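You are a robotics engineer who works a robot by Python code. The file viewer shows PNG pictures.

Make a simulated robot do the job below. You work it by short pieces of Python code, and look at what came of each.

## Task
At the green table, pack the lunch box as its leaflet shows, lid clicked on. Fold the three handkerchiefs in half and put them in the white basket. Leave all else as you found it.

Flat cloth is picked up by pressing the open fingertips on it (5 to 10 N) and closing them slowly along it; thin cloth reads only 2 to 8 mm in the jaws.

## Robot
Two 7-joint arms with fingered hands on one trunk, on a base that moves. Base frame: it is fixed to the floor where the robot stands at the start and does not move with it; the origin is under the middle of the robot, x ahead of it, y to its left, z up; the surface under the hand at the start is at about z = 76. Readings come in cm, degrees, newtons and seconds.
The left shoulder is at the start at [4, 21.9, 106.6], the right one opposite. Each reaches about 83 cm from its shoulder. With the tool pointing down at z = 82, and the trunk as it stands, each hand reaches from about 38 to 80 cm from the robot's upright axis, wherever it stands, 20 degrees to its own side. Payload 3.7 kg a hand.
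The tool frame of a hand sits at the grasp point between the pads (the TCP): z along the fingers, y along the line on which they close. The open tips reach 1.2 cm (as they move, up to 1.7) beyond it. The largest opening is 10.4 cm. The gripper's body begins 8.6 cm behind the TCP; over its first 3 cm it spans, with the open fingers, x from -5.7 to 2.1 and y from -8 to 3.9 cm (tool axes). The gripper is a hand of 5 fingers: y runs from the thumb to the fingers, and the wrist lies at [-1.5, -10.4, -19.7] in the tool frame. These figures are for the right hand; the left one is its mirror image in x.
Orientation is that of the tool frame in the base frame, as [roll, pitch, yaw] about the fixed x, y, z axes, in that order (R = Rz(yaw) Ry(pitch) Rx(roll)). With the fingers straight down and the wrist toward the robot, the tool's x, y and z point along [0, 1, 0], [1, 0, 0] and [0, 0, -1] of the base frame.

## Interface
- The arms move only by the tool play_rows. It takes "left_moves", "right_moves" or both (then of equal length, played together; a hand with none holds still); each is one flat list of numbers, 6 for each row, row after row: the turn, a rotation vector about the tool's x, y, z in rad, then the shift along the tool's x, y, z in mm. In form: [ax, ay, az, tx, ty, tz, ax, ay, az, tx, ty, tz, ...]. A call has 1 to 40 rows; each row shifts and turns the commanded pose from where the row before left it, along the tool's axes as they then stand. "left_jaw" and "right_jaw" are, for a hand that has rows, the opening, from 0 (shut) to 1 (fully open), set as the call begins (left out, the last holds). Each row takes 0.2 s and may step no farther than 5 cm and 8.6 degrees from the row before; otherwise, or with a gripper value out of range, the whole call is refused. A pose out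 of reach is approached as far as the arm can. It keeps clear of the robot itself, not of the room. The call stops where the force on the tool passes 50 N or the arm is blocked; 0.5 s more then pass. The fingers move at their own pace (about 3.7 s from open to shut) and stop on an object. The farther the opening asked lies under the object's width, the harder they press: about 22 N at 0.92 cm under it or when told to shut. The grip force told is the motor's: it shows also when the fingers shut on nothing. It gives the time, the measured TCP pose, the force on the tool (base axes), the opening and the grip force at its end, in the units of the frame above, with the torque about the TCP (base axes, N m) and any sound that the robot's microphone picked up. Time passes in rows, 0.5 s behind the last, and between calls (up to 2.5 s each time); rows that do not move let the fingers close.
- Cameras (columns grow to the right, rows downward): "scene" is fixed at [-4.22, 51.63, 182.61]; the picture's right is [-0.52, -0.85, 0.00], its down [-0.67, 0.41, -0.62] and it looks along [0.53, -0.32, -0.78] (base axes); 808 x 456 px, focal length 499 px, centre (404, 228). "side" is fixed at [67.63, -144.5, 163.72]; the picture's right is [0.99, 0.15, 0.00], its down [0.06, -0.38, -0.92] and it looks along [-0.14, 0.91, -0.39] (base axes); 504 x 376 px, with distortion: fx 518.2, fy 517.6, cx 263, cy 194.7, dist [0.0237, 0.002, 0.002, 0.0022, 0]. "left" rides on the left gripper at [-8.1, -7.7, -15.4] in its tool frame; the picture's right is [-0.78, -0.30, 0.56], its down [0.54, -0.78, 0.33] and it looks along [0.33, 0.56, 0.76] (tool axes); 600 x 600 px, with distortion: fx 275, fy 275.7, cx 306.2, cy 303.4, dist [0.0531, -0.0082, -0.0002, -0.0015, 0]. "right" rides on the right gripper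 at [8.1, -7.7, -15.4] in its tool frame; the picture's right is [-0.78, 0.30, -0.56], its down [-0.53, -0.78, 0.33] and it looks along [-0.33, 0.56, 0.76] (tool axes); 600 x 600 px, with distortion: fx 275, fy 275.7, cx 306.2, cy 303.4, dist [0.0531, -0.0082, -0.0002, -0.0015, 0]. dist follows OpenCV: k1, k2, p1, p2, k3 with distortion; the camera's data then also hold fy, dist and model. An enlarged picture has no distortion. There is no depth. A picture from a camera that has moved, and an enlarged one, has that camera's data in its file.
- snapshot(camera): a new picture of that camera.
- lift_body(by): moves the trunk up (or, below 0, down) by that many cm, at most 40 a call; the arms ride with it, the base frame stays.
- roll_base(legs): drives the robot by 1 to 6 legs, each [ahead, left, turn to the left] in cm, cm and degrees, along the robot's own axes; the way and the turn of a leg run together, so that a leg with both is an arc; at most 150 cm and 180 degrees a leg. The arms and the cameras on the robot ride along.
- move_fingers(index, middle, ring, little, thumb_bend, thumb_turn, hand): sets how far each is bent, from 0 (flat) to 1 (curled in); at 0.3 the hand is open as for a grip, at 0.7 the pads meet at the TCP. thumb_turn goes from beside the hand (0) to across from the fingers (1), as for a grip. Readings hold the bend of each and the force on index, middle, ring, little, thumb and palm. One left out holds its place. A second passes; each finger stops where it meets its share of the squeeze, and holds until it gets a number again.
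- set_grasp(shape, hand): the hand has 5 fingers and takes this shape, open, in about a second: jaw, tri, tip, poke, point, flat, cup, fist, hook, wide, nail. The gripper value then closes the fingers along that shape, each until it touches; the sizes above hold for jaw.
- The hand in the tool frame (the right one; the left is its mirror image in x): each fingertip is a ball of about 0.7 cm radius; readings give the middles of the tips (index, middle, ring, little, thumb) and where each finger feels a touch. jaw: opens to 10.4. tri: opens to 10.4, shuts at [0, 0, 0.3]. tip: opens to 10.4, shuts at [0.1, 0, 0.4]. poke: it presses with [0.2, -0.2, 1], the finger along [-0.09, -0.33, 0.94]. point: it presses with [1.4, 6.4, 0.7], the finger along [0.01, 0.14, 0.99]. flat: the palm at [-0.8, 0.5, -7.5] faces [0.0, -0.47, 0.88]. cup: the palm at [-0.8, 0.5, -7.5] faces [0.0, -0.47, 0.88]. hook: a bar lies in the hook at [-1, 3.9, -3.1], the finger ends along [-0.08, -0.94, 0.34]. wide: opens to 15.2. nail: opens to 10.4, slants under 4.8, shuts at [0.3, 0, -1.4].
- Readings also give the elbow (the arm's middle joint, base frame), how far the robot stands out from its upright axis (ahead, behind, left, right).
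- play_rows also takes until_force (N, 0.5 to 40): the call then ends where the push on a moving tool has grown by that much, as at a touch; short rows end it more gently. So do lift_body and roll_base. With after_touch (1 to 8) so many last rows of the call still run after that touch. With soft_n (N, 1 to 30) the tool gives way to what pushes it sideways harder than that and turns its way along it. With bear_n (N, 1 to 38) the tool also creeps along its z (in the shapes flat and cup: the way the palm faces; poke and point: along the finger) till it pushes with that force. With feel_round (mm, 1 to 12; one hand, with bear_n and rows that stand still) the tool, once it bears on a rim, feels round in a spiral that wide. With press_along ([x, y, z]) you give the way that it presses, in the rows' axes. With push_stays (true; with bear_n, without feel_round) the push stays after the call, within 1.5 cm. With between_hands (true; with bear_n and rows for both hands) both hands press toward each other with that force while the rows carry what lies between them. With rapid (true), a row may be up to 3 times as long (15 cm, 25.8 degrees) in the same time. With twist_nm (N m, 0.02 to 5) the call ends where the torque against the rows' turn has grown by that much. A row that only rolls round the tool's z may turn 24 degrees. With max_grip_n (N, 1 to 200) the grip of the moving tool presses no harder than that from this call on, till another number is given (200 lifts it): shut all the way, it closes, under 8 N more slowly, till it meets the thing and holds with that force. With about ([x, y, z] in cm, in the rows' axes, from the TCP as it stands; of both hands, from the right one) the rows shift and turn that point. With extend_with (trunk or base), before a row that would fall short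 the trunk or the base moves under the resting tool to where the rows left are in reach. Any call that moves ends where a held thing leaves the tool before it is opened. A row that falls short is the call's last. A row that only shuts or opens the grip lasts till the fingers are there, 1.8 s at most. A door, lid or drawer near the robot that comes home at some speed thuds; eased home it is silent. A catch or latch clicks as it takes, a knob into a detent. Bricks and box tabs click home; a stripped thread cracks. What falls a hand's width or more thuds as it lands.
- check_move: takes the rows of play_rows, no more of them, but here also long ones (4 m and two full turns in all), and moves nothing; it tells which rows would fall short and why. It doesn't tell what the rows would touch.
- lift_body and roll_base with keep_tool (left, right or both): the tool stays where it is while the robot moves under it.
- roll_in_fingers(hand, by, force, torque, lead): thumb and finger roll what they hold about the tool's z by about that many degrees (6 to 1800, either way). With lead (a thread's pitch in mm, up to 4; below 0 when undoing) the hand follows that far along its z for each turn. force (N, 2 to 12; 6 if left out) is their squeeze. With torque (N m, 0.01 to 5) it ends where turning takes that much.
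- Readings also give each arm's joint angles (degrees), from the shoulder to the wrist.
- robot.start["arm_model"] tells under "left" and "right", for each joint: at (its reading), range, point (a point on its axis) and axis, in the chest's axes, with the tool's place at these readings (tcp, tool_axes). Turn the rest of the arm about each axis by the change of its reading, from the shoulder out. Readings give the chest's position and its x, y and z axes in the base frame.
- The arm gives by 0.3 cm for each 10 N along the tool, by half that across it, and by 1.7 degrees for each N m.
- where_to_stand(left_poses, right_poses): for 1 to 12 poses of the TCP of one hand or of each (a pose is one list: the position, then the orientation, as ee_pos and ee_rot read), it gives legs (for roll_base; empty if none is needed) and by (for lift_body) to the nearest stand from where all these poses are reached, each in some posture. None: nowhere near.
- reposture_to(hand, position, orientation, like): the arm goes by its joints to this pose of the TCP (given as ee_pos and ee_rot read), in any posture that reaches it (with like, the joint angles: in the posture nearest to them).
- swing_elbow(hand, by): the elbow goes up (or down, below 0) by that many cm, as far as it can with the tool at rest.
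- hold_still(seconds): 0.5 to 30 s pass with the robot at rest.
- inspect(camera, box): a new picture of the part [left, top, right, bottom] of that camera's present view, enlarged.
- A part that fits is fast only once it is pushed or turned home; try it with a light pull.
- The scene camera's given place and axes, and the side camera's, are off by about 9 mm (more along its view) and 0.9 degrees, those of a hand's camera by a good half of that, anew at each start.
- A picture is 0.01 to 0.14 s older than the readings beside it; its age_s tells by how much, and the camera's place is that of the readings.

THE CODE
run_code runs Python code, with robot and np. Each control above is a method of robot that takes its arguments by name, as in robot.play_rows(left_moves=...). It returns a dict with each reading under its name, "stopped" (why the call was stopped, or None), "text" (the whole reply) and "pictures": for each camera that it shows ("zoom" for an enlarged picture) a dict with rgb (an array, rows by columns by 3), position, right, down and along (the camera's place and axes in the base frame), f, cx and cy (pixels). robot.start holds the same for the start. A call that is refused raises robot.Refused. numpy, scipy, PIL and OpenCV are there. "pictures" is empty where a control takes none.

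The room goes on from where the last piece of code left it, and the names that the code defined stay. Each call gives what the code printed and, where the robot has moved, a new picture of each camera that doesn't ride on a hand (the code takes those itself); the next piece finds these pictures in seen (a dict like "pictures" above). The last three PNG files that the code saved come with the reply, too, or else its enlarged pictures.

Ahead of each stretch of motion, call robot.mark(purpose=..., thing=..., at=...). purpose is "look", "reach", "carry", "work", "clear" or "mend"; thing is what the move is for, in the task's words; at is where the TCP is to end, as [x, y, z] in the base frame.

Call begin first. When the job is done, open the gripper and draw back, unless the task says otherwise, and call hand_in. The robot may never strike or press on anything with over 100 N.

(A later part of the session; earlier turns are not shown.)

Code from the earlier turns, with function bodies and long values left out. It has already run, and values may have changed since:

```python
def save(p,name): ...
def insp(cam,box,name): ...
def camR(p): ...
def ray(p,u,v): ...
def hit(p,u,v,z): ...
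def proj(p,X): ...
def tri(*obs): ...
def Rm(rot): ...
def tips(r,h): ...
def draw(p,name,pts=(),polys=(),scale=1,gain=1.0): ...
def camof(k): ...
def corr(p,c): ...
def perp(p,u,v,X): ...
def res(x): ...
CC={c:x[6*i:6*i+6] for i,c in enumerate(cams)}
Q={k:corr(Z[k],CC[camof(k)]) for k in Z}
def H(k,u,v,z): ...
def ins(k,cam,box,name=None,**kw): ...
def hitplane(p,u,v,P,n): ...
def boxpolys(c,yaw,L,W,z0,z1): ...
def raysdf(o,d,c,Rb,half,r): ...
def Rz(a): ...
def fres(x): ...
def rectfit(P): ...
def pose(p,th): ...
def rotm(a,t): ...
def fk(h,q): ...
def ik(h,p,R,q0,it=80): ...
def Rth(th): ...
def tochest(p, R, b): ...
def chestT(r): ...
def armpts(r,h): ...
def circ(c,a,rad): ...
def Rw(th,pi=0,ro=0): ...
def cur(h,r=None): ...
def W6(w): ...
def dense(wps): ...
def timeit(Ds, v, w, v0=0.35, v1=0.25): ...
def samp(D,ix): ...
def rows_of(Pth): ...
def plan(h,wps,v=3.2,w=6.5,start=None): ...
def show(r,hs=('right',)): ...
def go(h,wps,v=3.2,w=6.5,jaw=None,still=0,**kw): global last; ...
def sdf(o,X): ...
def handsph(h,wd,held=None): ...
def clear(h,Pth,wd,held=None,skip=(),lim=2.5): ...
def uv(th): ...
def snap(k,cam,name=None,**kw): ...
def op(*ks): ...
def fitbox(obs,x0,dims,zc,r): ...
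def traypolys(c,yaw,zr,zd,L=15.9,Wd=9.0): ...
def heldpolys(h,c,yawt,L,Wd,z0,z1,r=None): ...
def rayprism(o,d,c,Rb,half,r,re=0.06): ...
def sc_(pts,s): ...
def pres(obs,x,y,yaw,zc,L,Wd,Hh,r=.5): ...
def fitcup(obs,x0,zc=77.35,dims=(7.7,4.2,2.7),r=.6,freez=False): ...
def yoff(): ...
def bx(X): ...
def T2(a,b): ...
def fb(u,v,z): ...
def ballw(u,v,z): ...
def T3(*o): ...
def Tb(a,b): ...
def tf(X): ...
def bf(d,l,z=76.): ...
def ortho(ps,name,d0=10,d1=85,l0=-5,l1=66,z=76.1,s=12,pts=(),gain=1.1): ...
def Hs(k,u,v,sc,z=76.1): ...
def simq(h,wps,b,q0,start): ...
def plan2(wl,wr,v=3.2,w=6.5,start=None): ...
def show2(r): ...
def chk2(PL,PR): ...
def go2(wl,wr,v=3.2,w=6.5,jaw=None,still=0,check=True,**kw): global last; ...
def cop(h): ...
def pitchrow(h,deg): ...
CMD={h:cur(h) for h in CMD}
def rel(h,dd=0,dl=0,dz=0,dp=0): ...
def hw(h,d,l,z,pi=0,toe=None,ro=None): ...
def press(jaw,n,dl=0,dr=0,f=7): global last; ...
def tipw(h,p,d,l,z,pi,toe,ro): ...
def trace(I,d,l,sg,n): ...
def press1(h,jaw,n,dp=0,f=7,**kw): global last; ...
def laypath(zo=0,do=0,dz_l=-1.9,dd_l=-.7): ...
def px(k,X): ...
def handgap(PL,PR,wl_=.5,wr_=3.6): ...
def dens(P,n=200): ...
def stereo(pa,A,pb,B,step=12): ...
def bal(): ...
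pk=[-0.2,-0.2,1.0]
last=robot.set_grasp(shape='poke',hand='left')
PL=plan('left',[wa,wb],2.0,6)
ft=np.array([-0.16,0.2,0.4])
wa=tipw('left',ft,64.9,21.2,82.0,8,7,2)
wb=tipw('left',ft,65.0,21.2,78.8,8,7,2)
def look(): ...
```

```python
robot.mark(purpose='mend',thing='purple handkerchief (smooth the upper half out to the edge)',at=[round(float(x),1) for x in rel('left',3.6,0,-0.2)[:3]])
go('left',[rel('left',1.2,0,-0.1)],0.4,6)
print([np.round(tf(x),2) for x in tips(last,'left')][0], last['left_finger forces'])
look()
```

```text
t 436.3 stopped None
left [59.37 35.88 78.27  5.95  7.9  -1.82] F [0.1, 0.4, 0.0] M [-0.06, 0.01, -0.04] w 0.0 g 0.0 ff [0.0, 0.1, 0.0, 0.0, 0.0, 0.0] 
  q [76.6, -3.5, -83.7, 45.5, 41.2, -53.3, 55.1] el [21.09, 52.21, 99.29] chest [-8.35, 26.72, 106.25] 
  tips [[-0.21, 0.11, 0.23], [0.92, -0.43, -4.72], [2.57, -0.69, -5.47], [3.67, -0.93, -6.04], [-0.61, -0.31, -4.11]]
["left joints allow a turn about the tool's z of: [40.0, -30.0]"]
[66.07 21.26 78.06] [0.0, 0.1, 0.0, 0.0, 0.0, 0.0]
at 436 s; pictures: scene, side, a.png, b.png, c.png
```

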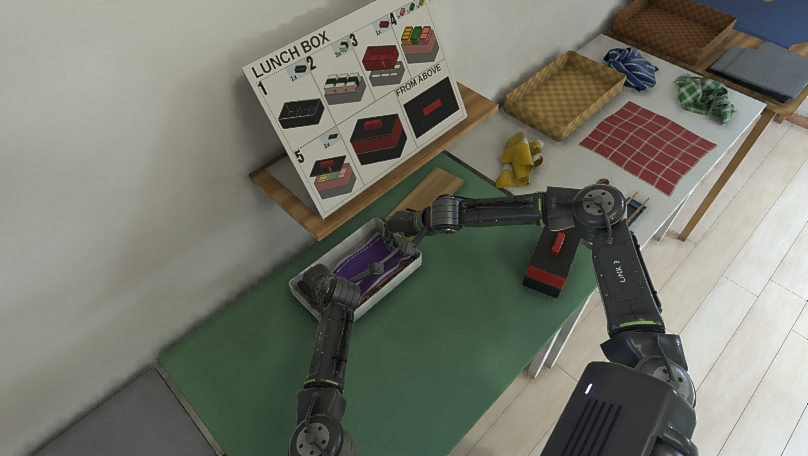

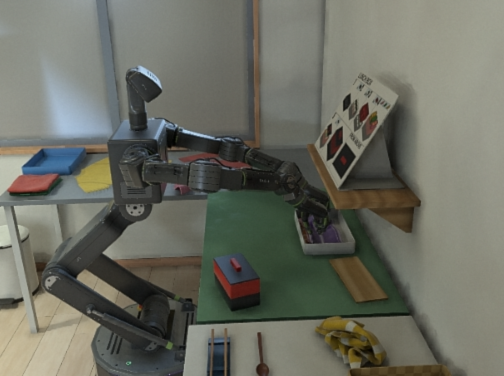

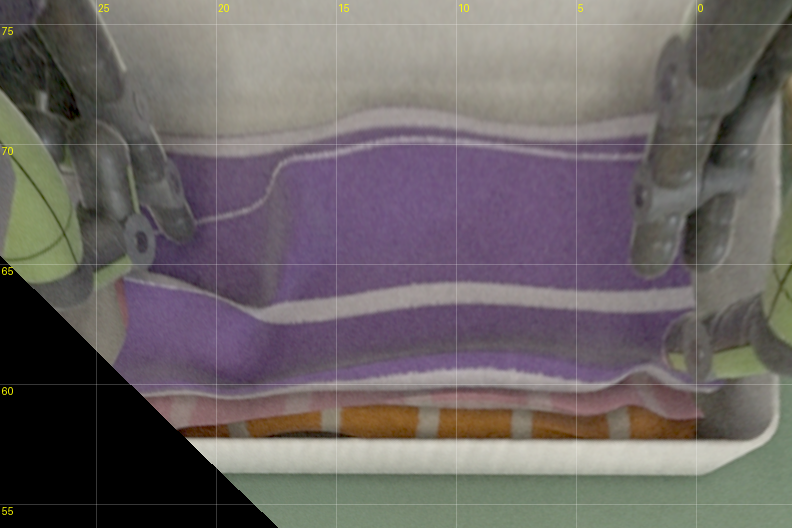

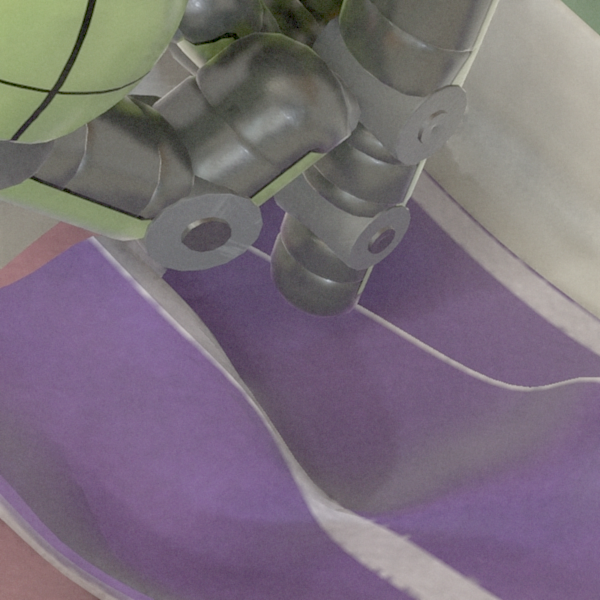

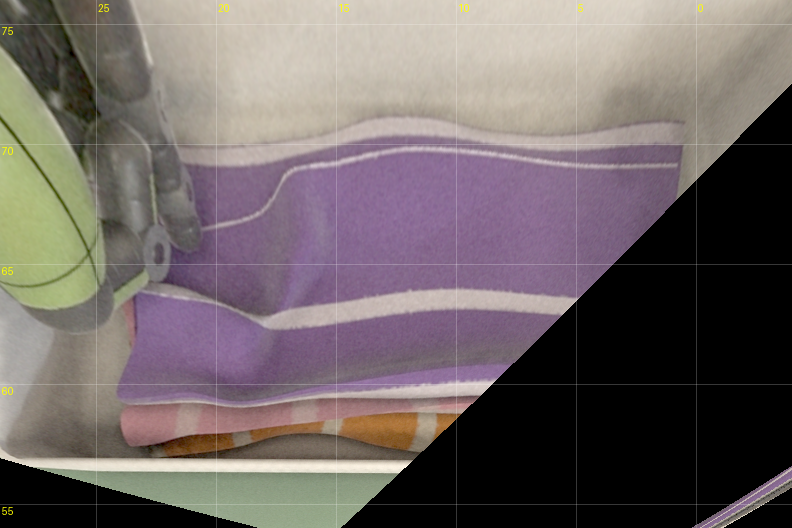

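```python
go('left',[rel('left',-0.8,0,-0.3)],0.6,6)
print([np.round(tf(x),2) for x in tips(last,'left')][0], last['left_finger forces'])
for i in range(4):
    if last['left_finger forces'][0]>=0.3 or last['left_ft_force'][2]>0.8: break
    go('left',[rel('left',0,0,-0.15)],0.6,6)
    print([np.round(tf(x),2) for x in tips(last,'left')][0], last['left_finger forces'])
look()
```

```text
t 437.2 stopped None
left [58.6  35.69 77.99  6.04  8.   -1.72] F [0.4, 0.1, 0.2] M [0.0, 0.07, -0.03] w 0.0 g 0.0 ff [0.1, 0.0, 0.0, 0.1, 0.0, 0.1] 
  q [76.1, -2.1, -84.1, 49.1, 39.8, -54.6, 57.4] el [20.9, 52.9, 98.91] chest [-8.36, 26.73, 106.25] 
  tips [[-0.21, 0.11, 0.23], [0.92, -0.43, -4.72], [2.57, -0.69, -5.47], [3.67, -0.93, -6.04], [-0.61, -0.31, -4.11]]
["left joints allow a turn about the tool's z of: [50.0, -40.0]"]
[65.28 21.25 77.78] [0.1, 0.0, 0.0, 0.1, 0.0, 0.1]
t 437.7 stopped None
left [58.57 35.73 77.83  6.05  7.9  -1.82] F [0.2, 0.3, 0.0] M [-0.03, 0.02, -0.03] w 0.0 g 0.0 ff [0.0, 0.0, 0.1, 0.0, 0.0, 0.0] 
  q [76.0, -2.1, -84.1, 49.2, 39.7, -54.6, 57.4] el [20.9, 53.0, 98.9] chest [-8.36, 26.72, 106.25] 
  tips [[-0.21, 0.11, 0.23], [0.92, -0.43, -4.72], [2.57, -0.69, -5.47], [3.67, -0.93, -6.04], [-0.61, -0.31, -4.11]]
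["left joints allow a turn about the tool's z of: [50.0, -30.0]"]
[65.26 21.29 77.62] [0.0, 0.0, 0.1, 0.0, 0.0, 0.0]
t 438.2 stopped None
left [58.62 35.67 77.71  5.95  7.9  -1.82] F [-0.1, 0.3, -0.1] M [-0.04, -0.01, -0.04] w 0.0 g 0.1 ff [0.0, 0.1, 0.1, 0.0, 0.1, 0.0] 
  q [75.8, -2.3, -84.1, 48.7, 39.7, -54.3, 57.3] el [20.9, 52.91, 98.82] chest [-8.36, 26.72, 106.25] 
  tips [[-0.21, 0.11, 0.23], [0.92, -0.43, -4.72], [2.57, -0.69, -5.47], [3.67, -0.93, -6.04], [-0.61, -0.31, -4.11]]
["left joints allow a turn about the tool's z of: [40.0, -30.0]"]
[65.29 21.22 77.5 ] [0.0, 0.1, 0.1, 0.0, 0.1, 0.0]
t 438.7 stopped None
left [58.6  35.73 77.56  6.05  7.9  -1.82] F [0.3, 0.1, 0.2] M [-0.02, 0.04, -0.02] w 0.0 g 0.1 ff [0.0, 0.1, 0.0, 0.0, 0.0, 0.1] 
  q [75.7, -2.2, -84.2, 48.8, 39.5, -54.2, 57.4] el [20.91, 52.91, 98.7] chest [-8.36, 26.72, 106.25] 
  tips [[-0.21, 0.11, 0.23], [0.92, -0.43, -4.72], [2.57, -0.69, -5.47], [3.67, -0.93, -6.04], [-0.61, -0.31, -4.11]]
["left joints allow a turn about the tool's z of: [40.0, -30.0]"]
[65.29 21.29 77.35] [0.0, 0.1, 0.0, 0.0, 0.0, 0.1]
t 439.2 stopped None
left [58.56 35.72 77.5   5.85  8.   -1.82] F [0.4, -0.2, 1.5] M [-0.01, 0.03, -0.01] w 0.0 g 0.1 ff [0.0, 0.0, 0.0, 0.0, 0.0, 0.0] 
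  q [75.6, -2.1, -84.2, 48.9, 39.4, -54.1, 57.5] el [20.91, 52.91, 98.7] chest [-8.37, 26.72, 106.25] 
  tips [[-0.21, 0.11, 0.23], [0.92, -0.43, -4.72], [2.57, -0.69, -5.47], [3.67, -0.93, -6.04], [-0.61, -0.31, -4.11]]
["left joints allow a turn about the tool's z of: [40.0, -30.0]"]
[65.24 21.28 77.29] [0.0, 0.0, 0.0, 0.0, 0.0, 0.0]
at 439 s; pictures: scene, side, a.png, b.png, c.png
```

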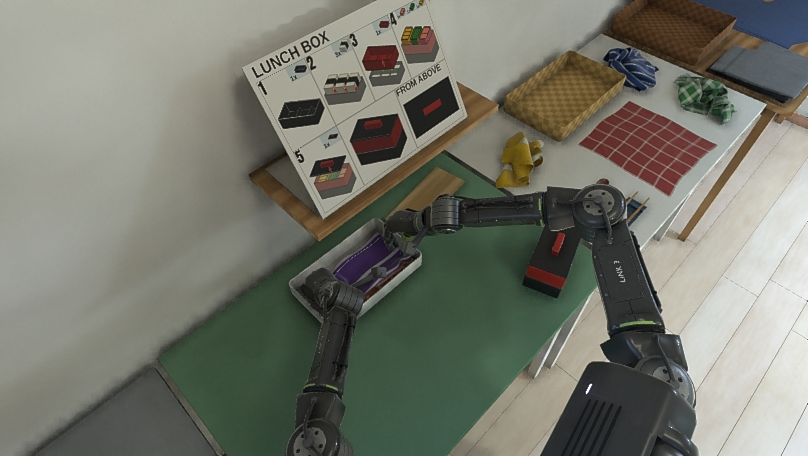

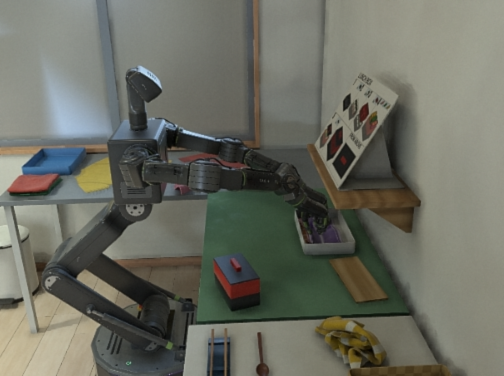

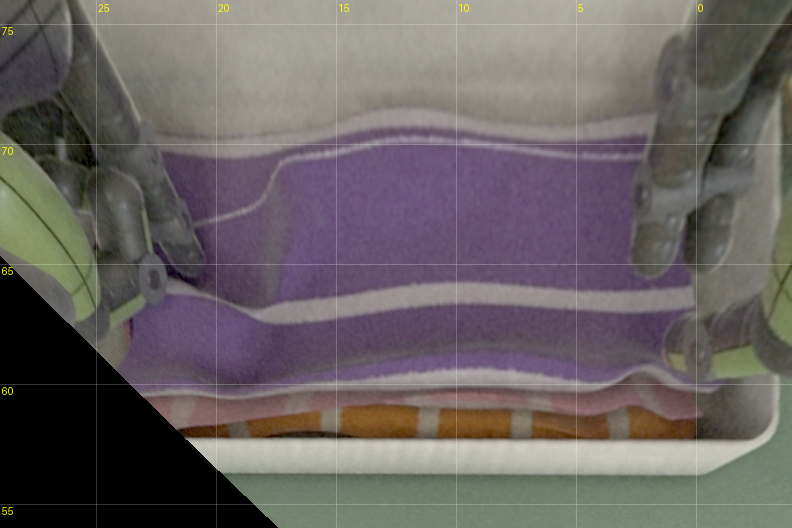

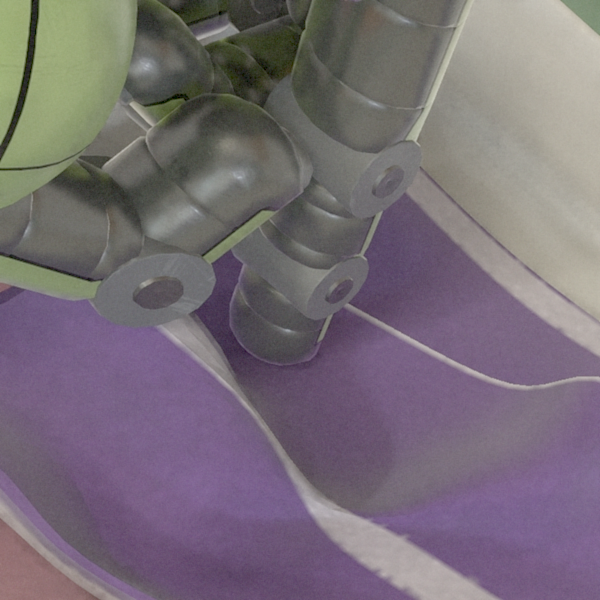

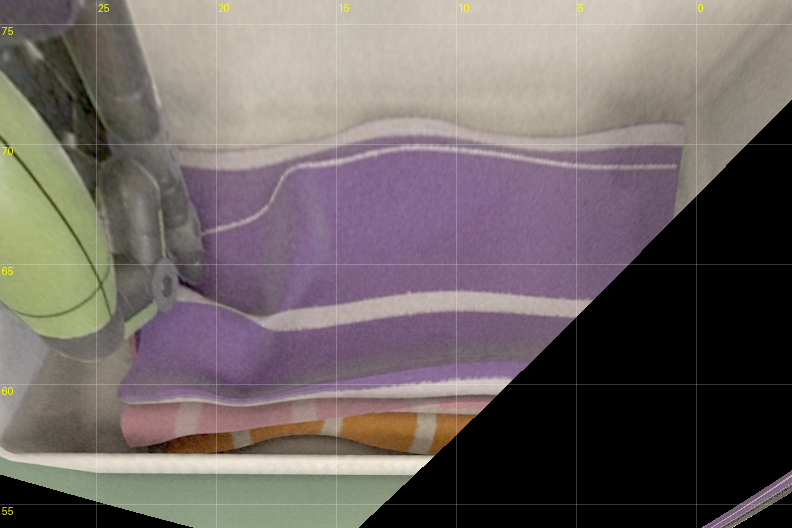

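```python
go('left',[rel('left',1.2,0,0.02)],0.4,6)
print([np.round(tf(x),2) for x in tips(last,'left')][0], last['left_finger forces'])
look()
```

```text
t 440.5 stopped None
left [59.8  36.   77.47  5.95  7.9  -1.82] F [-0.5, 0.1, 1.1] M [-0.03, -0.01, -0.02] w 0.0 g 0.1 ff [0.1, 0.0, 0.0, 0.0, 0.1, 0.1] 
  q [75.9, -4.8, -83.3, 42.3, 41.1, -51.6, 53.7] el [21.1, 51.51, 98.9] chest [-8.38, 26.71, 106.25] 
  tips [[-0.25, -0.01, 0.25], [0.92, -0.43, -4.72], [2.57, -0.69, -5.47], [3.67, -0.93, -6.04], [-0.61, -0.31, -4.11]]
["left joints allow a turn about the tool's z of: [30.0, -30.0]"]
[66.39 21.25 77.23] [0.1, 0.0, 0.0, 0.0, 0.1, 0.1]
at 441 s; pictures: scene, side, a.png, b.png, c.png
```

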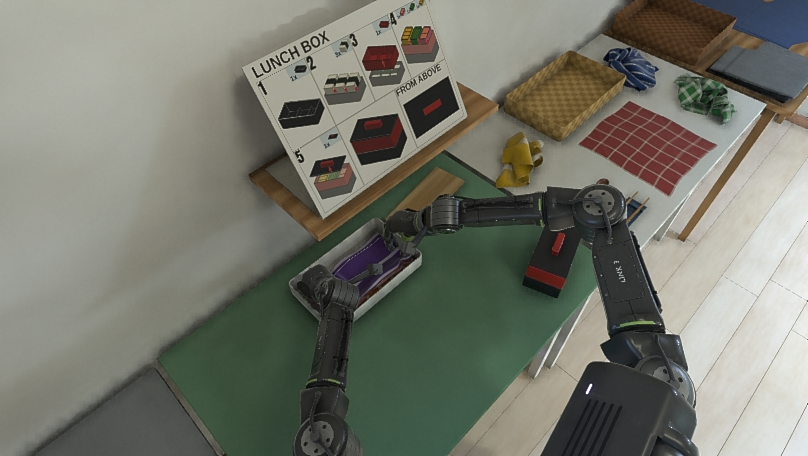

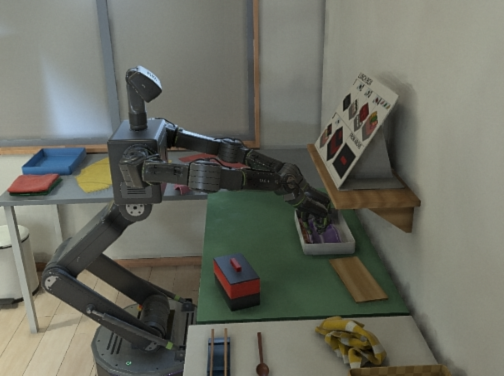

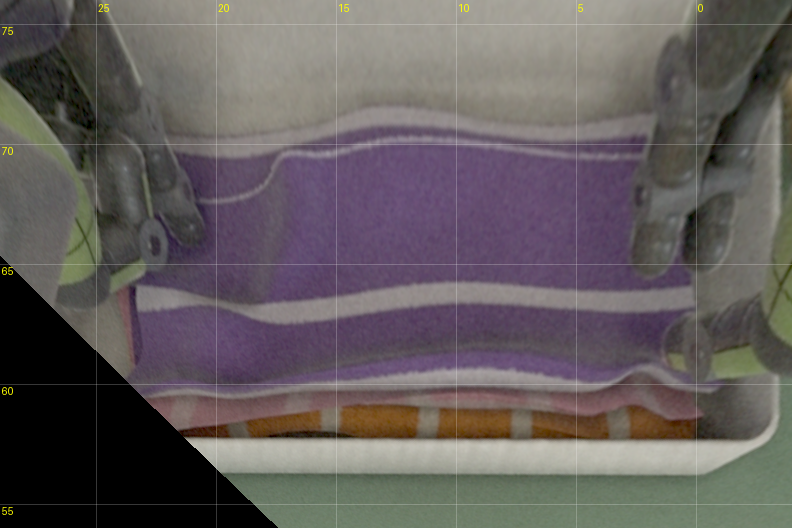

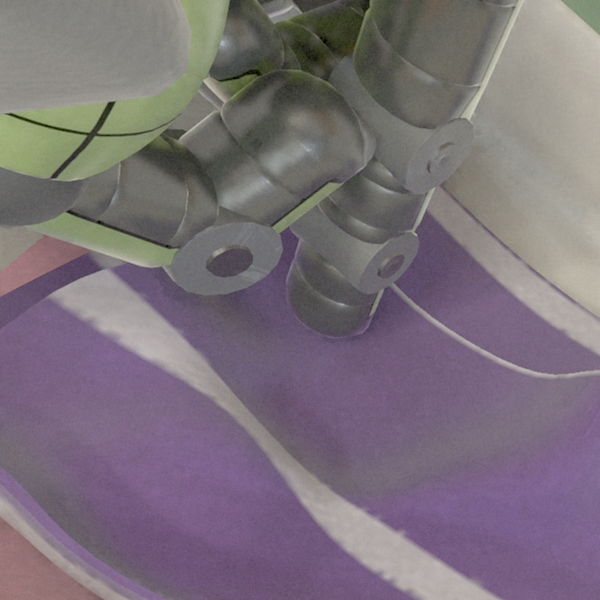

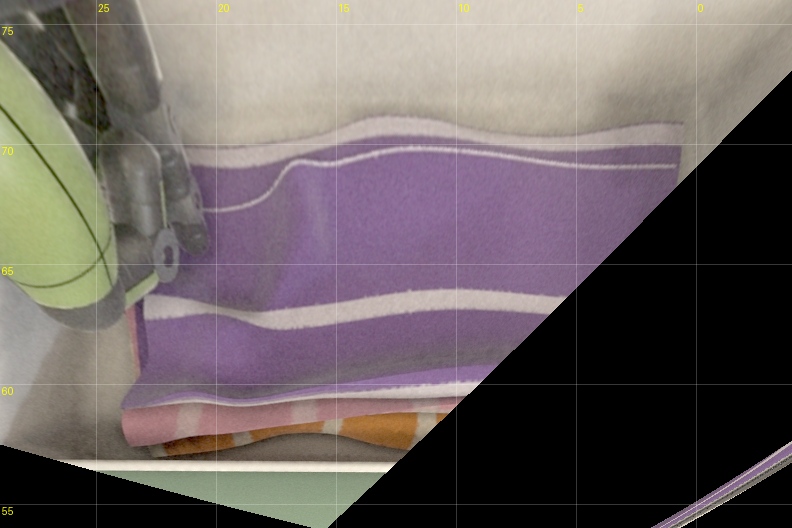

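```python
go('left',[rel('left',2.0,0.2,0.0)],0.5,6)
print([np.round(tf(x),2) for x in tips(last,'left')][0], last['left_finger forces'])
look()
```

```text
t 442.0 stopped None
left [61.61 36.62 77.38  6.05  7.8  -1.82] F [-0.4, 0.2, 1.1] M [-0.06, 0.02, -0.03] w 0.0 g 0.1 ff [0.1, 0.1, 0.1, 0.0, 0.0, 0.1] 
  q [76.5, -10.0, -81.3, 29.5, 44.6, -46.8, 45.9] el [21.3, 48.6, 99.4] chest [-8.37, 26.7, 106.25] 
  tips [[-0.25, -0.01, 0.25], [0.92, -0.43, -4.72], [2.57, -0.69, -5.47], [3.67, -0.93, -6.04], [-0.61, -0.31, -4.11]]
["left joints allow a turn about the tool's z of: [20.0, -10.0]"]
[68.3  21.44 77.14] [0.1, 0.1, 0.1, 0.0, 0.0, 0.1]
at 442 s; pictures: scene, side, a.png, b.png, c.png
```

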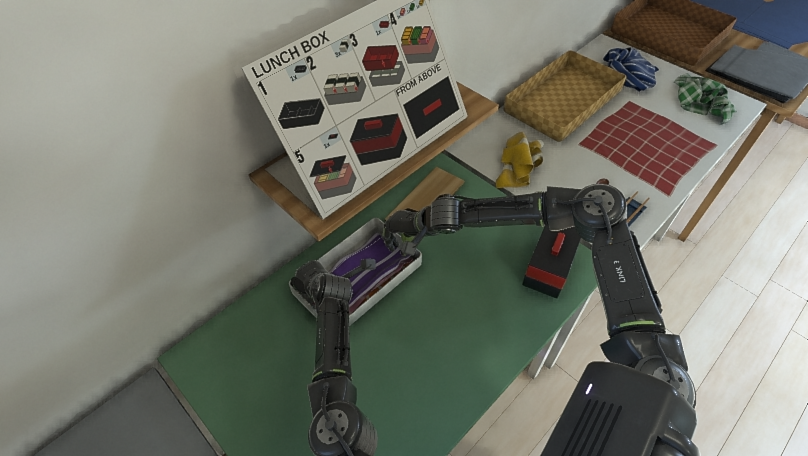

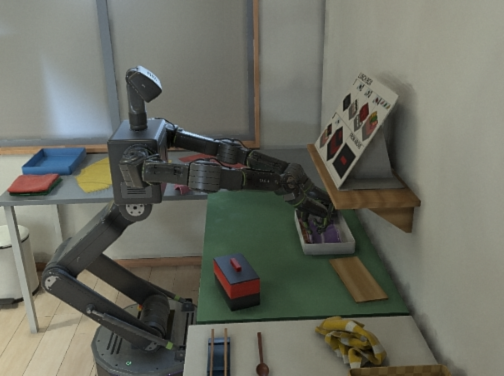

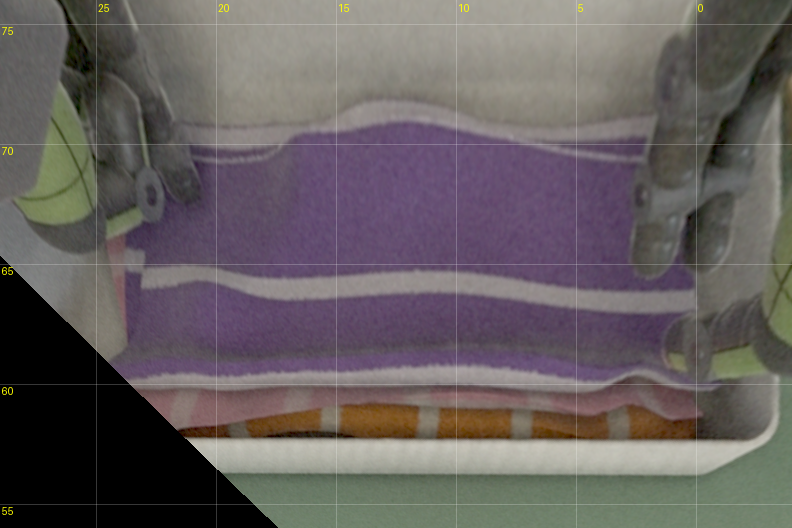

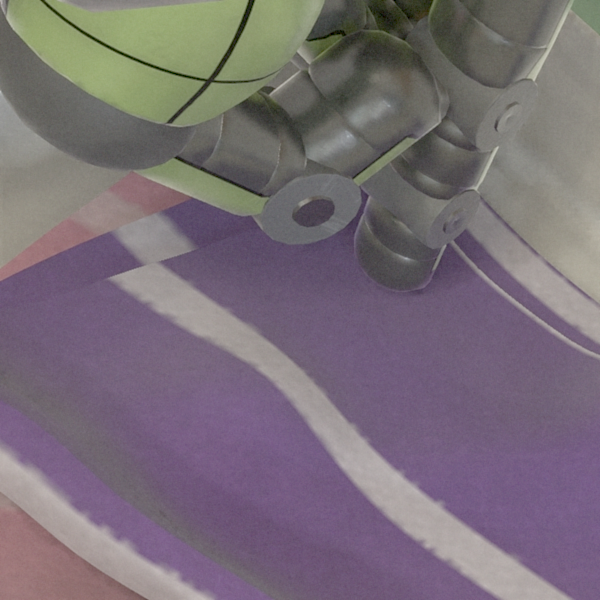

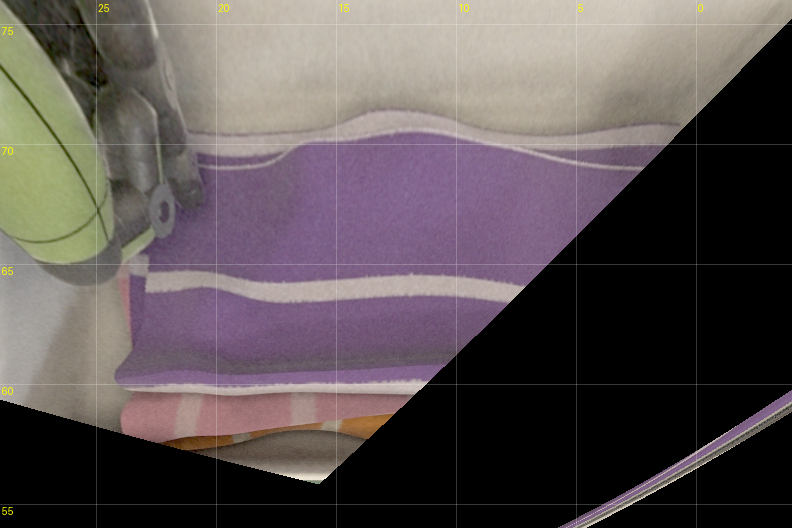

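```python
CMD['left']=cur('left')
wl=[rel('left',-0.1,0,2.0),rel('left',-1.5,0.5,7.0),hw('left',56,25,91,8,7,2),hw('left',46,28,94,8,7,2)]
wr=[rel('right',-0.3,-0.3,1.2),rel('right',-2.5,-1.2,4.0),hw('right',52,-0.5,91,6,7,2),hw('right',46,-2,94,8,7,2)]
PL,PR=plan2(wl,wr,2.6,6)
print(chk2(PL,PR)[:400])
clear('left',PL,0,skip=('basket','table'),lim=6); clear('right',PR,10,skip=('table',),lim=6)
handgap(PL,PR,1,10)
print(np.round([tf(p[:3]) for p in PL],1))
```

```text
every row is in reach
14 rows {'shelf': (2.98, 'sph11', 'row3.5')}
14 rows {'basket': (1.58, 'sph0', 'row0.0'), 'shelf': (4.53, 'sph9', 'row5.2')}
hand gap (6.22, 2, 12, 12)
[[68.3 21.7 77.4]
 [68.3 21.7 78.7]
 [68.  21.8 80.9]
 [67.3 22.  83.3]
 [66.  22.4 85.5]
 [64.1 22.9 87.1]
 [61.9 23.5 88.4]
 [59.7 24.  89.5]
 [57.4 24.6 90.4]
 [55.1 25.3 91.4]
 [52.8 25.9 92.2]
 [50.4 26.6 93. ]
 [48.4 27.3 93.5]
 [46.9 27.7 93.8]
 [46.  28.  94. ]]
at 442 s; pictures: scene, side
```

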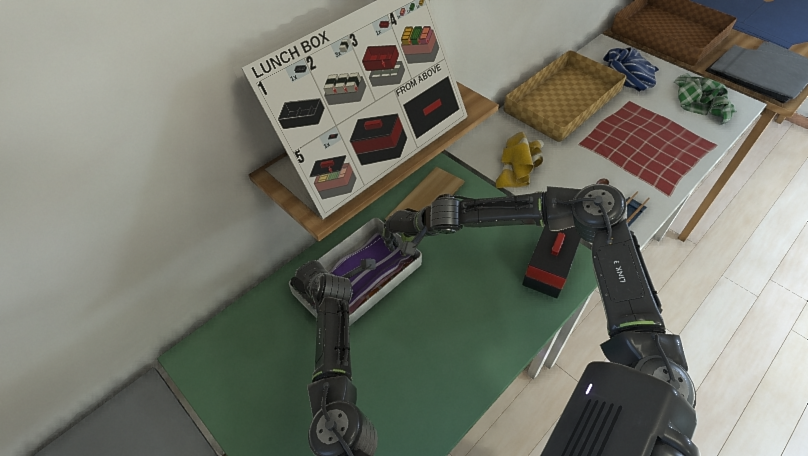

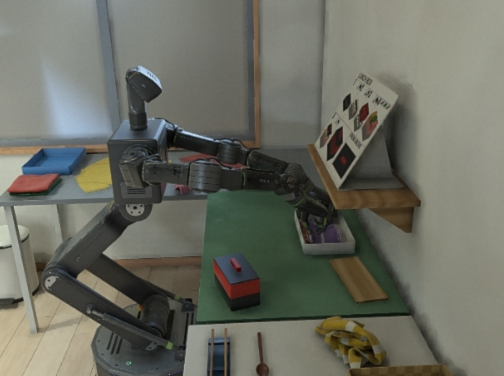

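```python
wl=[rel('left',-0.1,0,2.0),rel('left',-3.2,0.5,5.8),hw('left',56,25,89,8,7,2),hw('left',46,28,93,8,7,2)]
wr=[rel('right',-0.3,-0.3,1.2),rel('right',-2.5,-1.2,3.5),hw('right',52,-0.5,90,6,7,2),hw('right',46,-2,93,8,7,2)]
PL,PR=plan2(wl,wr,2.6,6)
clear('left',PL,0,skip=('basket','table'),lim=6); clear('right',PR,10,skip=('table',),lim=6)
robot.mark(purpose='clear',thing='handkerchiefs in the white basket',at=[round(float(x),1) for x in wl[-1][:3]])
go2(wl,wr,2.6,6,right_jaw=1.0)
last=robot.set_grasp(shape='jaw',hand='left')
show2(last)
ins('o_c','scene',[280,210,440,345],'a.png')
ortho([Q['o_c']],'b.png',52,78,-5,31,77.3,22)
ins('zs','side',[290,200,365,260],'c.png')
```

```text
14 rows {'shelf': (4.49, 'sph11', 'row3.0')}
14 rows {'basket': (1.58, 'sph0', 'row0.0'), 'shelf': (5.16, 'sph9', 'row5.2')}
t 445.3 stopped None []
left [46.03 28.07 92.95] [-6.92  8.   -2.02] F [0.1, 0.2, -0.2] w 0.0 g 0.1 ff [0.1, 0.1, 0.0, 0.0, 0.0, 0.0] el [ 32.  61. 105.] q [ 87.  23. -77. 114.  48. -92.  79.] 
   tips [[-0.29, 0.14, 0.34], [0.92, -0.43, -4.72], [-0.61, -0.31, -4.11]]
right [46.   -2.08 92.92] [7.06 7.7  1.82] F [-0.1, 0.1, -0.3] w 9.83 g 0.1 ff [0.0, 0.1, 0.0, 0.1, 0.1, 0.0] el [ 10. -24. 111.] q [ 123.   75. -118.  120.   70.  -54.   46.] 
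   tips [[0.85, 5.83, 0.3], [-0.83, 5.75, 0.4], [-0.03, -5.93, 0.25]]
t 446.2 stopped None []
left [46.04 28.03 92.93] [-7.02  8.   -2.02] F [0.3, 0.4, -0.2] w 9.55 g 0.0 ff [0.0, 0.0, 0.0, 0.1, 0.0, 0.0] el [ 32.  61. 105.] q [ 87.  23. -77. 114.  48. -92.  79.] 
   tips [[-0.51, 5.56, 0.22], [1.14, 5.17, 0.4], [0.09, -5.8, 0.13]]
right [46.   -2.08 92.9 ] [7.06 7.7  1.82] F [0.0, 0.2, -0.4] w 9.83 g 0.0 ff [0.0, 0.0, 0.0, 0.1, 0.0, 0.1] el [ 10. -24. 111.] q [ 123.   75. -118.  120.   70.  -54.   46.] 
   tips [[0.85, 5.83, 0.3], [-0.83, 5.75, 0.4], [-0.03, -5.93, 0.25]]
at 446 s; pictures: scene, side, a.png, b.png, c.png
```

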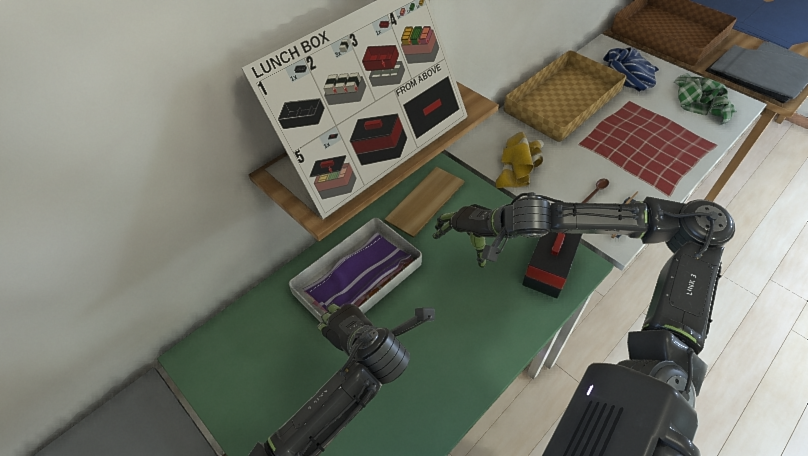

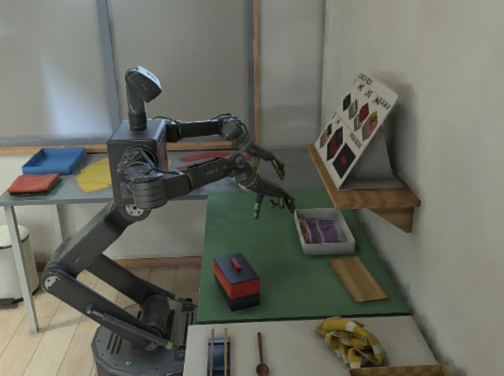

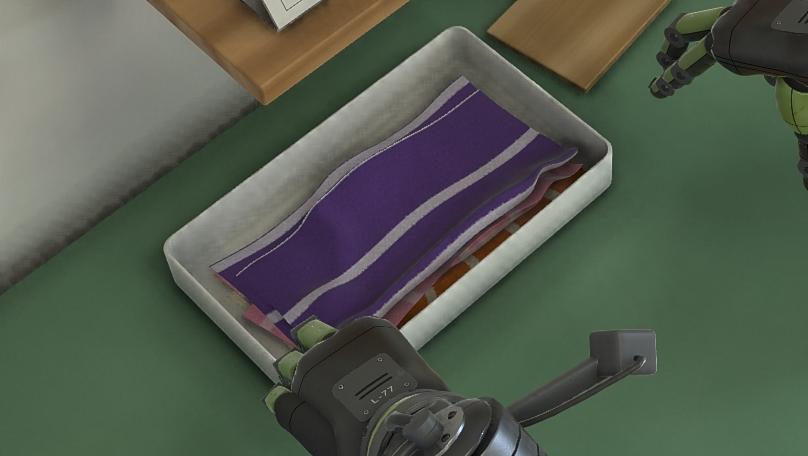

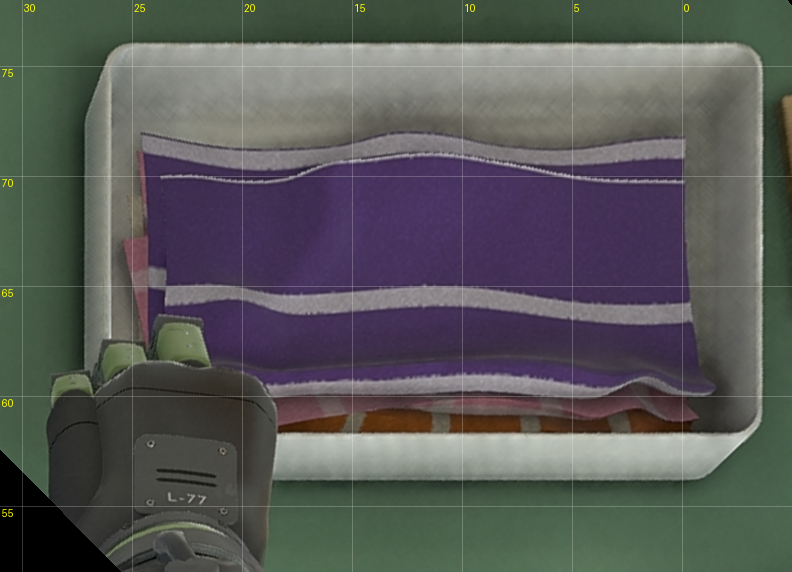

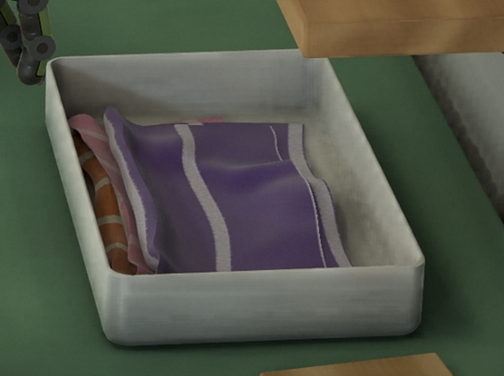

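```python
u=proj(Q['o_c'],np.array([bf(68,24.5,76.8)]))[0]
pc=robot.snapshot(camera='scene')['pictures']['scene']; pc=corr(pc,CC['scene']); u=proj(pc,np.array([bf(67,24.5,76.8)]))[0]; print(u)
ins('pc','scene',[int(u[0]-30),int(u[1]-26),int(u[0]+30),int(u[1]+26)])
ortho([Q['pc']],'a.png',60,75,18,28,76.8,50,gain=1.5)
snap('o_l','left'); u=proj(Q['o_l'],np.array([bf(65,23,76.8)]))[0]; print(u)
ins('pl','left',[int(u[0]-60),int(u[1]-60),int(u[0]+60),int(u[1]+60)],'b.png',gain=1.6)
snap('o_r','right'); u=proj(Q['o_r'],np.array([bf(65,12,76.8)]))[0]; print(u)
ins('pr','right',[int(u[0]-130),int(u[1]-130),int(u[0]+130),int(u[1]+130)],'c.png',gain=1.9)
```

```text
[315.56 302.06]
[352.12 275.08]
[213.14 232.3 ]
at 446 s; pictures: a.png, b.png, c.png
```

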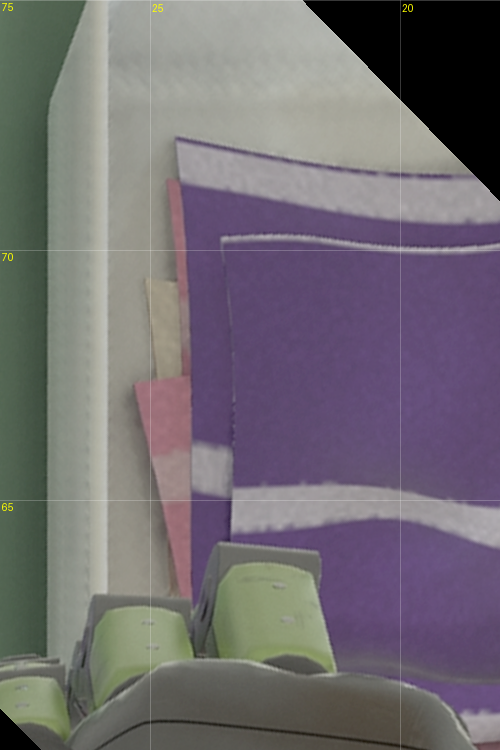

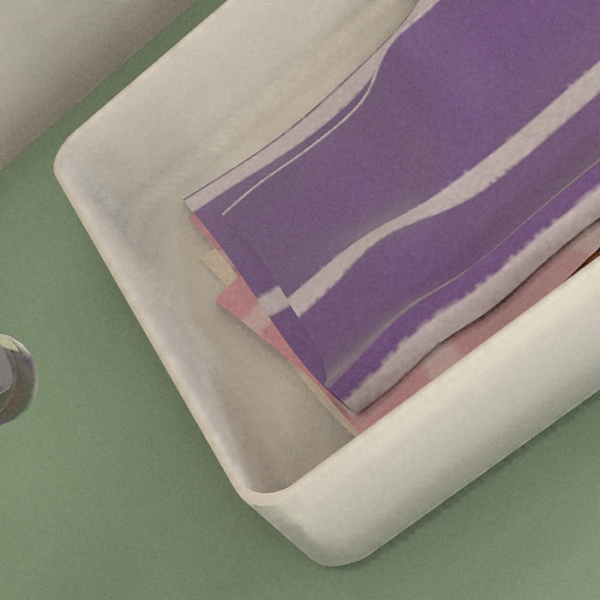

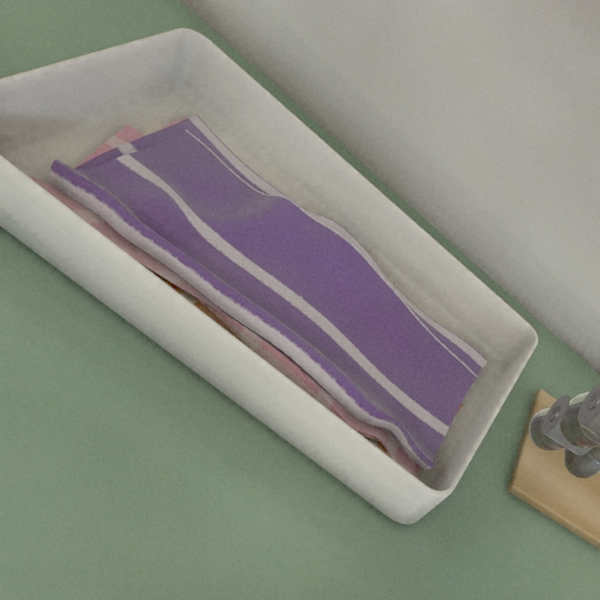

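```python
u=proj(Q['o_l'],np.array([bf(68,24.8,76.8)]))[0]; print(u)
ins('pl2','left',[int(u[0]-22),int(u[1]-22),int(u[0]+22),int(u[1]+22)],'a.png',gain=1.5)
u=proj(Q['o_r'],np.array([bf(68,24.8,76.8)]))[0]; print(u)
ins('pr2','right',[int(u[0]-22),int(u[1]-22),int(u[0]+22),int(u[1]+22)],'b.png',gain=1.9)
ft=np.array([-0.22,0.08,0.24])
for pi_,toe,ro in [(15,7,-14),(15,0,-14),(18,4,-10),(20,7,-14)]:
    W=[tipw('left',ft,60,25.5,86.0,pi_,toe,ro*.7),tipw('left',ft,66.6,24.8,81.5,pi_,toe,ro),tipw('left',ft,66.85,24.9,77.2,pi_,toe,ro),tipw('left',ft,69.6,24.8,77.2,pi_,toe,ro)]
    PL=plan('left',W); print(pi_,toe,ro,robot.check_move(left_moves=rows_of(PL))['text'][:160])
    R=Rw(*W[2][3:]); print(np.round([tf(np.array(W[2][:3])+R@np.array(p)) for p in [[0.92,-0.43,-4.72],[1.0,2,-3.0],[2.6,2,-3.4],[4,1,-4],[-0.6,-2,-2.5],[-8.1,-7.7,-15.4]]],1).tolist())
clear('left',PL,0,skip=('basket','table'),lim=6)
```

```text
[335.04 271.22]
[145.73 157.65]
15 7 -14 every row is in reach
left fingertips at the last pose, as now bent (base frame): [[67.6, 40.1, 78.6], [67.5, 41.8, 78.9], [67.0, 43.3, 79.5], [66.1, 44.3, 81.5
[[65.0, 25.0, 82.0], [67.9, 25.2, 81.0], [67.8, 26.6, 81.8], [66.8, 28.0, 82.4], [64.1, 24.2, 79.1], [54.6, 14.9, 88.0]]
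15 0 -14 every row is in reach
left fingertips at the last pose, as now bent (base frame): [[67.5, 40.8, 78.6], [67.3, 42.5, 78.9], [66.6, 43.8, 79.5], [65.6, 44.8, 81.5
[[65.0, 24.8, 82.0], [67.8, 25.3, 81.0], [67.6, 26.8, 81.8], [66.4, 28.0, 82.4], [64.2, 23.9, 79.1], [55.9, 13.5, 88.0]]
18 4 -10 every row is in reach
left fingertips at the last pose, as now bent (base frame): [[67.5, 40.5, 78.9], [67.3, 42.1, 79.1], [66.7, 43.6, 79.6], [65.7, 44.7, 81.5
[[64.8, 25.3, 81.9], [67.7, 25.5, 81.0], [67.6, 27.0, 81.7], [66.4, 28.4, 82.2], [64.0, 24.2, 79.1], [54.4, 15.3, 88.1]]
20 7 -14 every row is in reach
left fingertips at the last pose, as now bent (base frame): [[67.4, 40.2, 79.0], [67.3, 41.8, 79.4], [66.8, 43.3, 80.0], [65.7, 44.3, 81.9
[[64.6, 25.1, 81.8], [67.5, 25.2, 81.1], [67.4, 26.7, 81.8], [66.3, 28.1, 82.3], [63.9, 24.2, 78.9], [53.7, 15.0, 87.0]]
12 rows {}
at 446 s; pictures: scene, side, a.png, b.png
```

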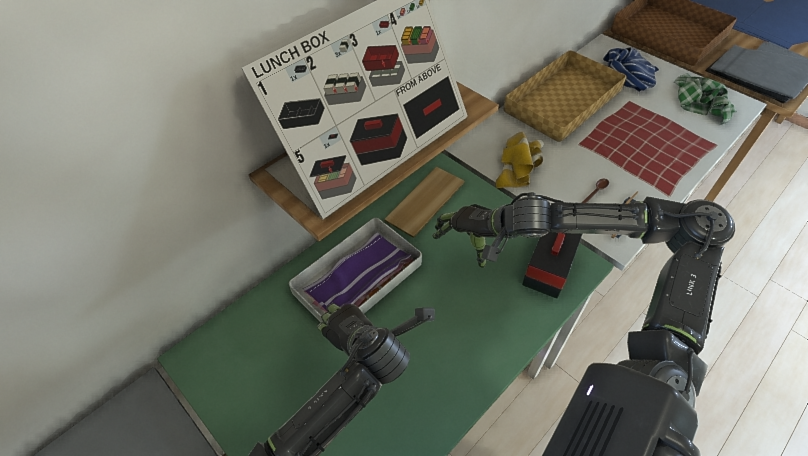

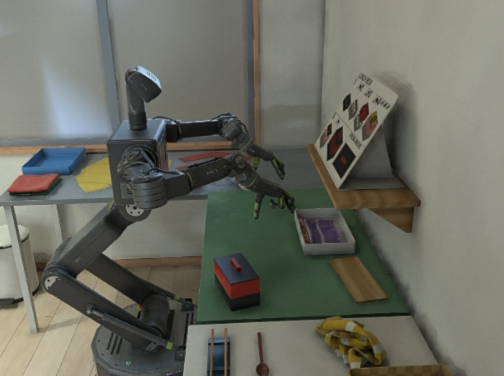

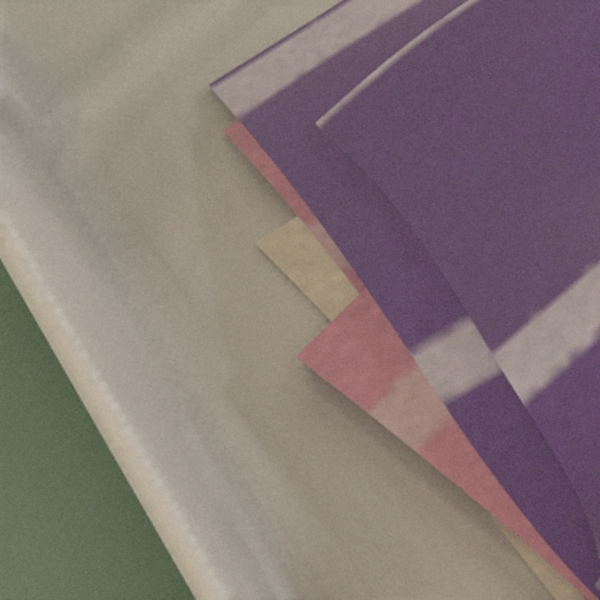

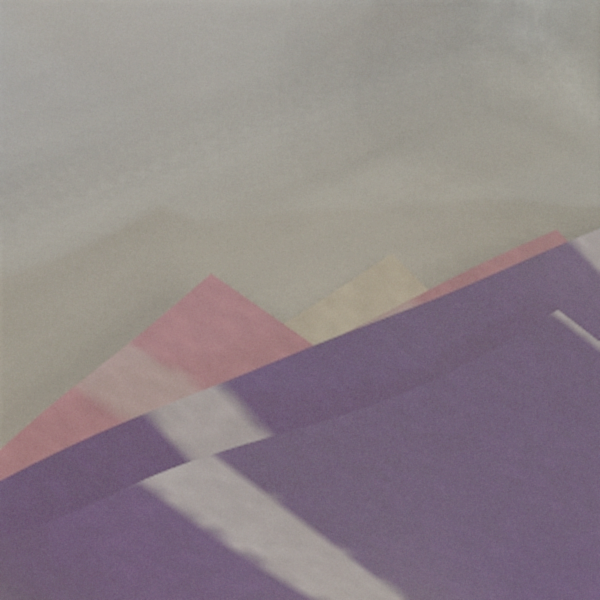

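```python
for nm,a,b in [('pink top',(298,356),(211,274)),('pink bottom',(225,131),(557,230)),('orange',(256,245),(391,254)),('purple top',(316,124),(553,312)),('purple low stripe far',(411,355),(226,381))]:
    X,e=tri((Q['pl2'],*a),(Q['pr2'],*b)); print(nm,np.round(tf(X),2),np.round(e,2))
for a in [(0,215),(110,395),(225,590)]:
    o,dv=ray(Q['pl2'],*a); print('rim inner',np.round(tf(o+dv*(80.4-o[2])/dv[2]),2))
```

```text
pink top [66.89 25.11 77.29] [0.05 0.05]
pink bottom [71.11 24.39 76.99] [0.06 0.06]
orange [69.17 24.85 76.95] [0.05 0.05]
purple top [69.71 23.43 77.33] [0.02 0.02]
purple low stripe far [65.75 24.05 77.36] [0.09 0.09]
rim inner [68.36 26.65 80.4 ]
rim inner [64.9  26.61 80.4 ]
rim inner [61.6  26.61 80.4 ]
at 446 s; pictures: none, as the robot has not moved
```

```python
A=(13,7,-14)
W=[tipw('left',ft,60,25.5,86.0,A[0],A[1],-10),tipw('left',ft,66.0,24.6,82.0,*A),tipw('left',ft,66.4,24.65,78.7,*A)]
robot.mark(purpose='mend',thing='pink handkerchief (drawn-in corner of the upper half)',at=[round(float(x),1) for x in W[-1][:3]])
last=robot.set_grasp(shape='poke',hand='left')
PL=plan('left',W,2.6,6); t=robot.check_move(left_moves=rows_of(PL))['text']; assert t.startswith('every row'),t
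go('left',W,2.6,6)
print([np.round(tf(x),2) for x in tips(last,'left')][0], last['left_finger forces'])
def look2(c=(67,24.6,77.3)):
    snap('o_l','left'); u=proj(Q['o_l'],np.array([bf(*c)]))[0]
    ins('zl','left',[int(u[0]-70),int(u[1]-70),int(u[0]+70),int(u[1]+70)],'a.png',gain=1.7)
    snap('o_r','right'); u=proj(Q['o_r'],np.array([bf(*c)]))[0]
    ins('zr','right',[int(u[0]-35),int(u[1]-35),int(u[0]+35),int(u[1]+35)],'b.png',gain=1.9)
    ins('zs','side',[298,204,348,241],'c.png')
look2()
```

```text
t 450.8 stopped None
left [58.94 39.19 78.97  6.12 13.13 13.77] F [0.2, 0.3, 0.3] M [-0.04, 0.04, -0.03] w 0.0 g 0.0 ff [0.0, 0.0, 0.0, 0.0, 0.0, 0.1] 
  q [78.7, -4.1, -91.8, 48.8, 31.1, -62.1, 60.7] el [21.29, 51.91, 100.19] chest [-8.45, 26.65, 106.39] 
  tips [[-0.23, 0.08, 0.27], [0.97, -0.39, -4.75], [2.49, -0.7, -5.53], [3.71, -0.86, -6.24], [-0.53, -0.28, -4.05]]
["left joints allow a turn about the tool's z of: [60.0, -30.0]"]
[66.42 24.64 78.68] [0.0, 0.0, 0.0, 0.0, 0.0, 0.1]
at 451 s; pictures: scene, side, a.png, b.png, c.png
```

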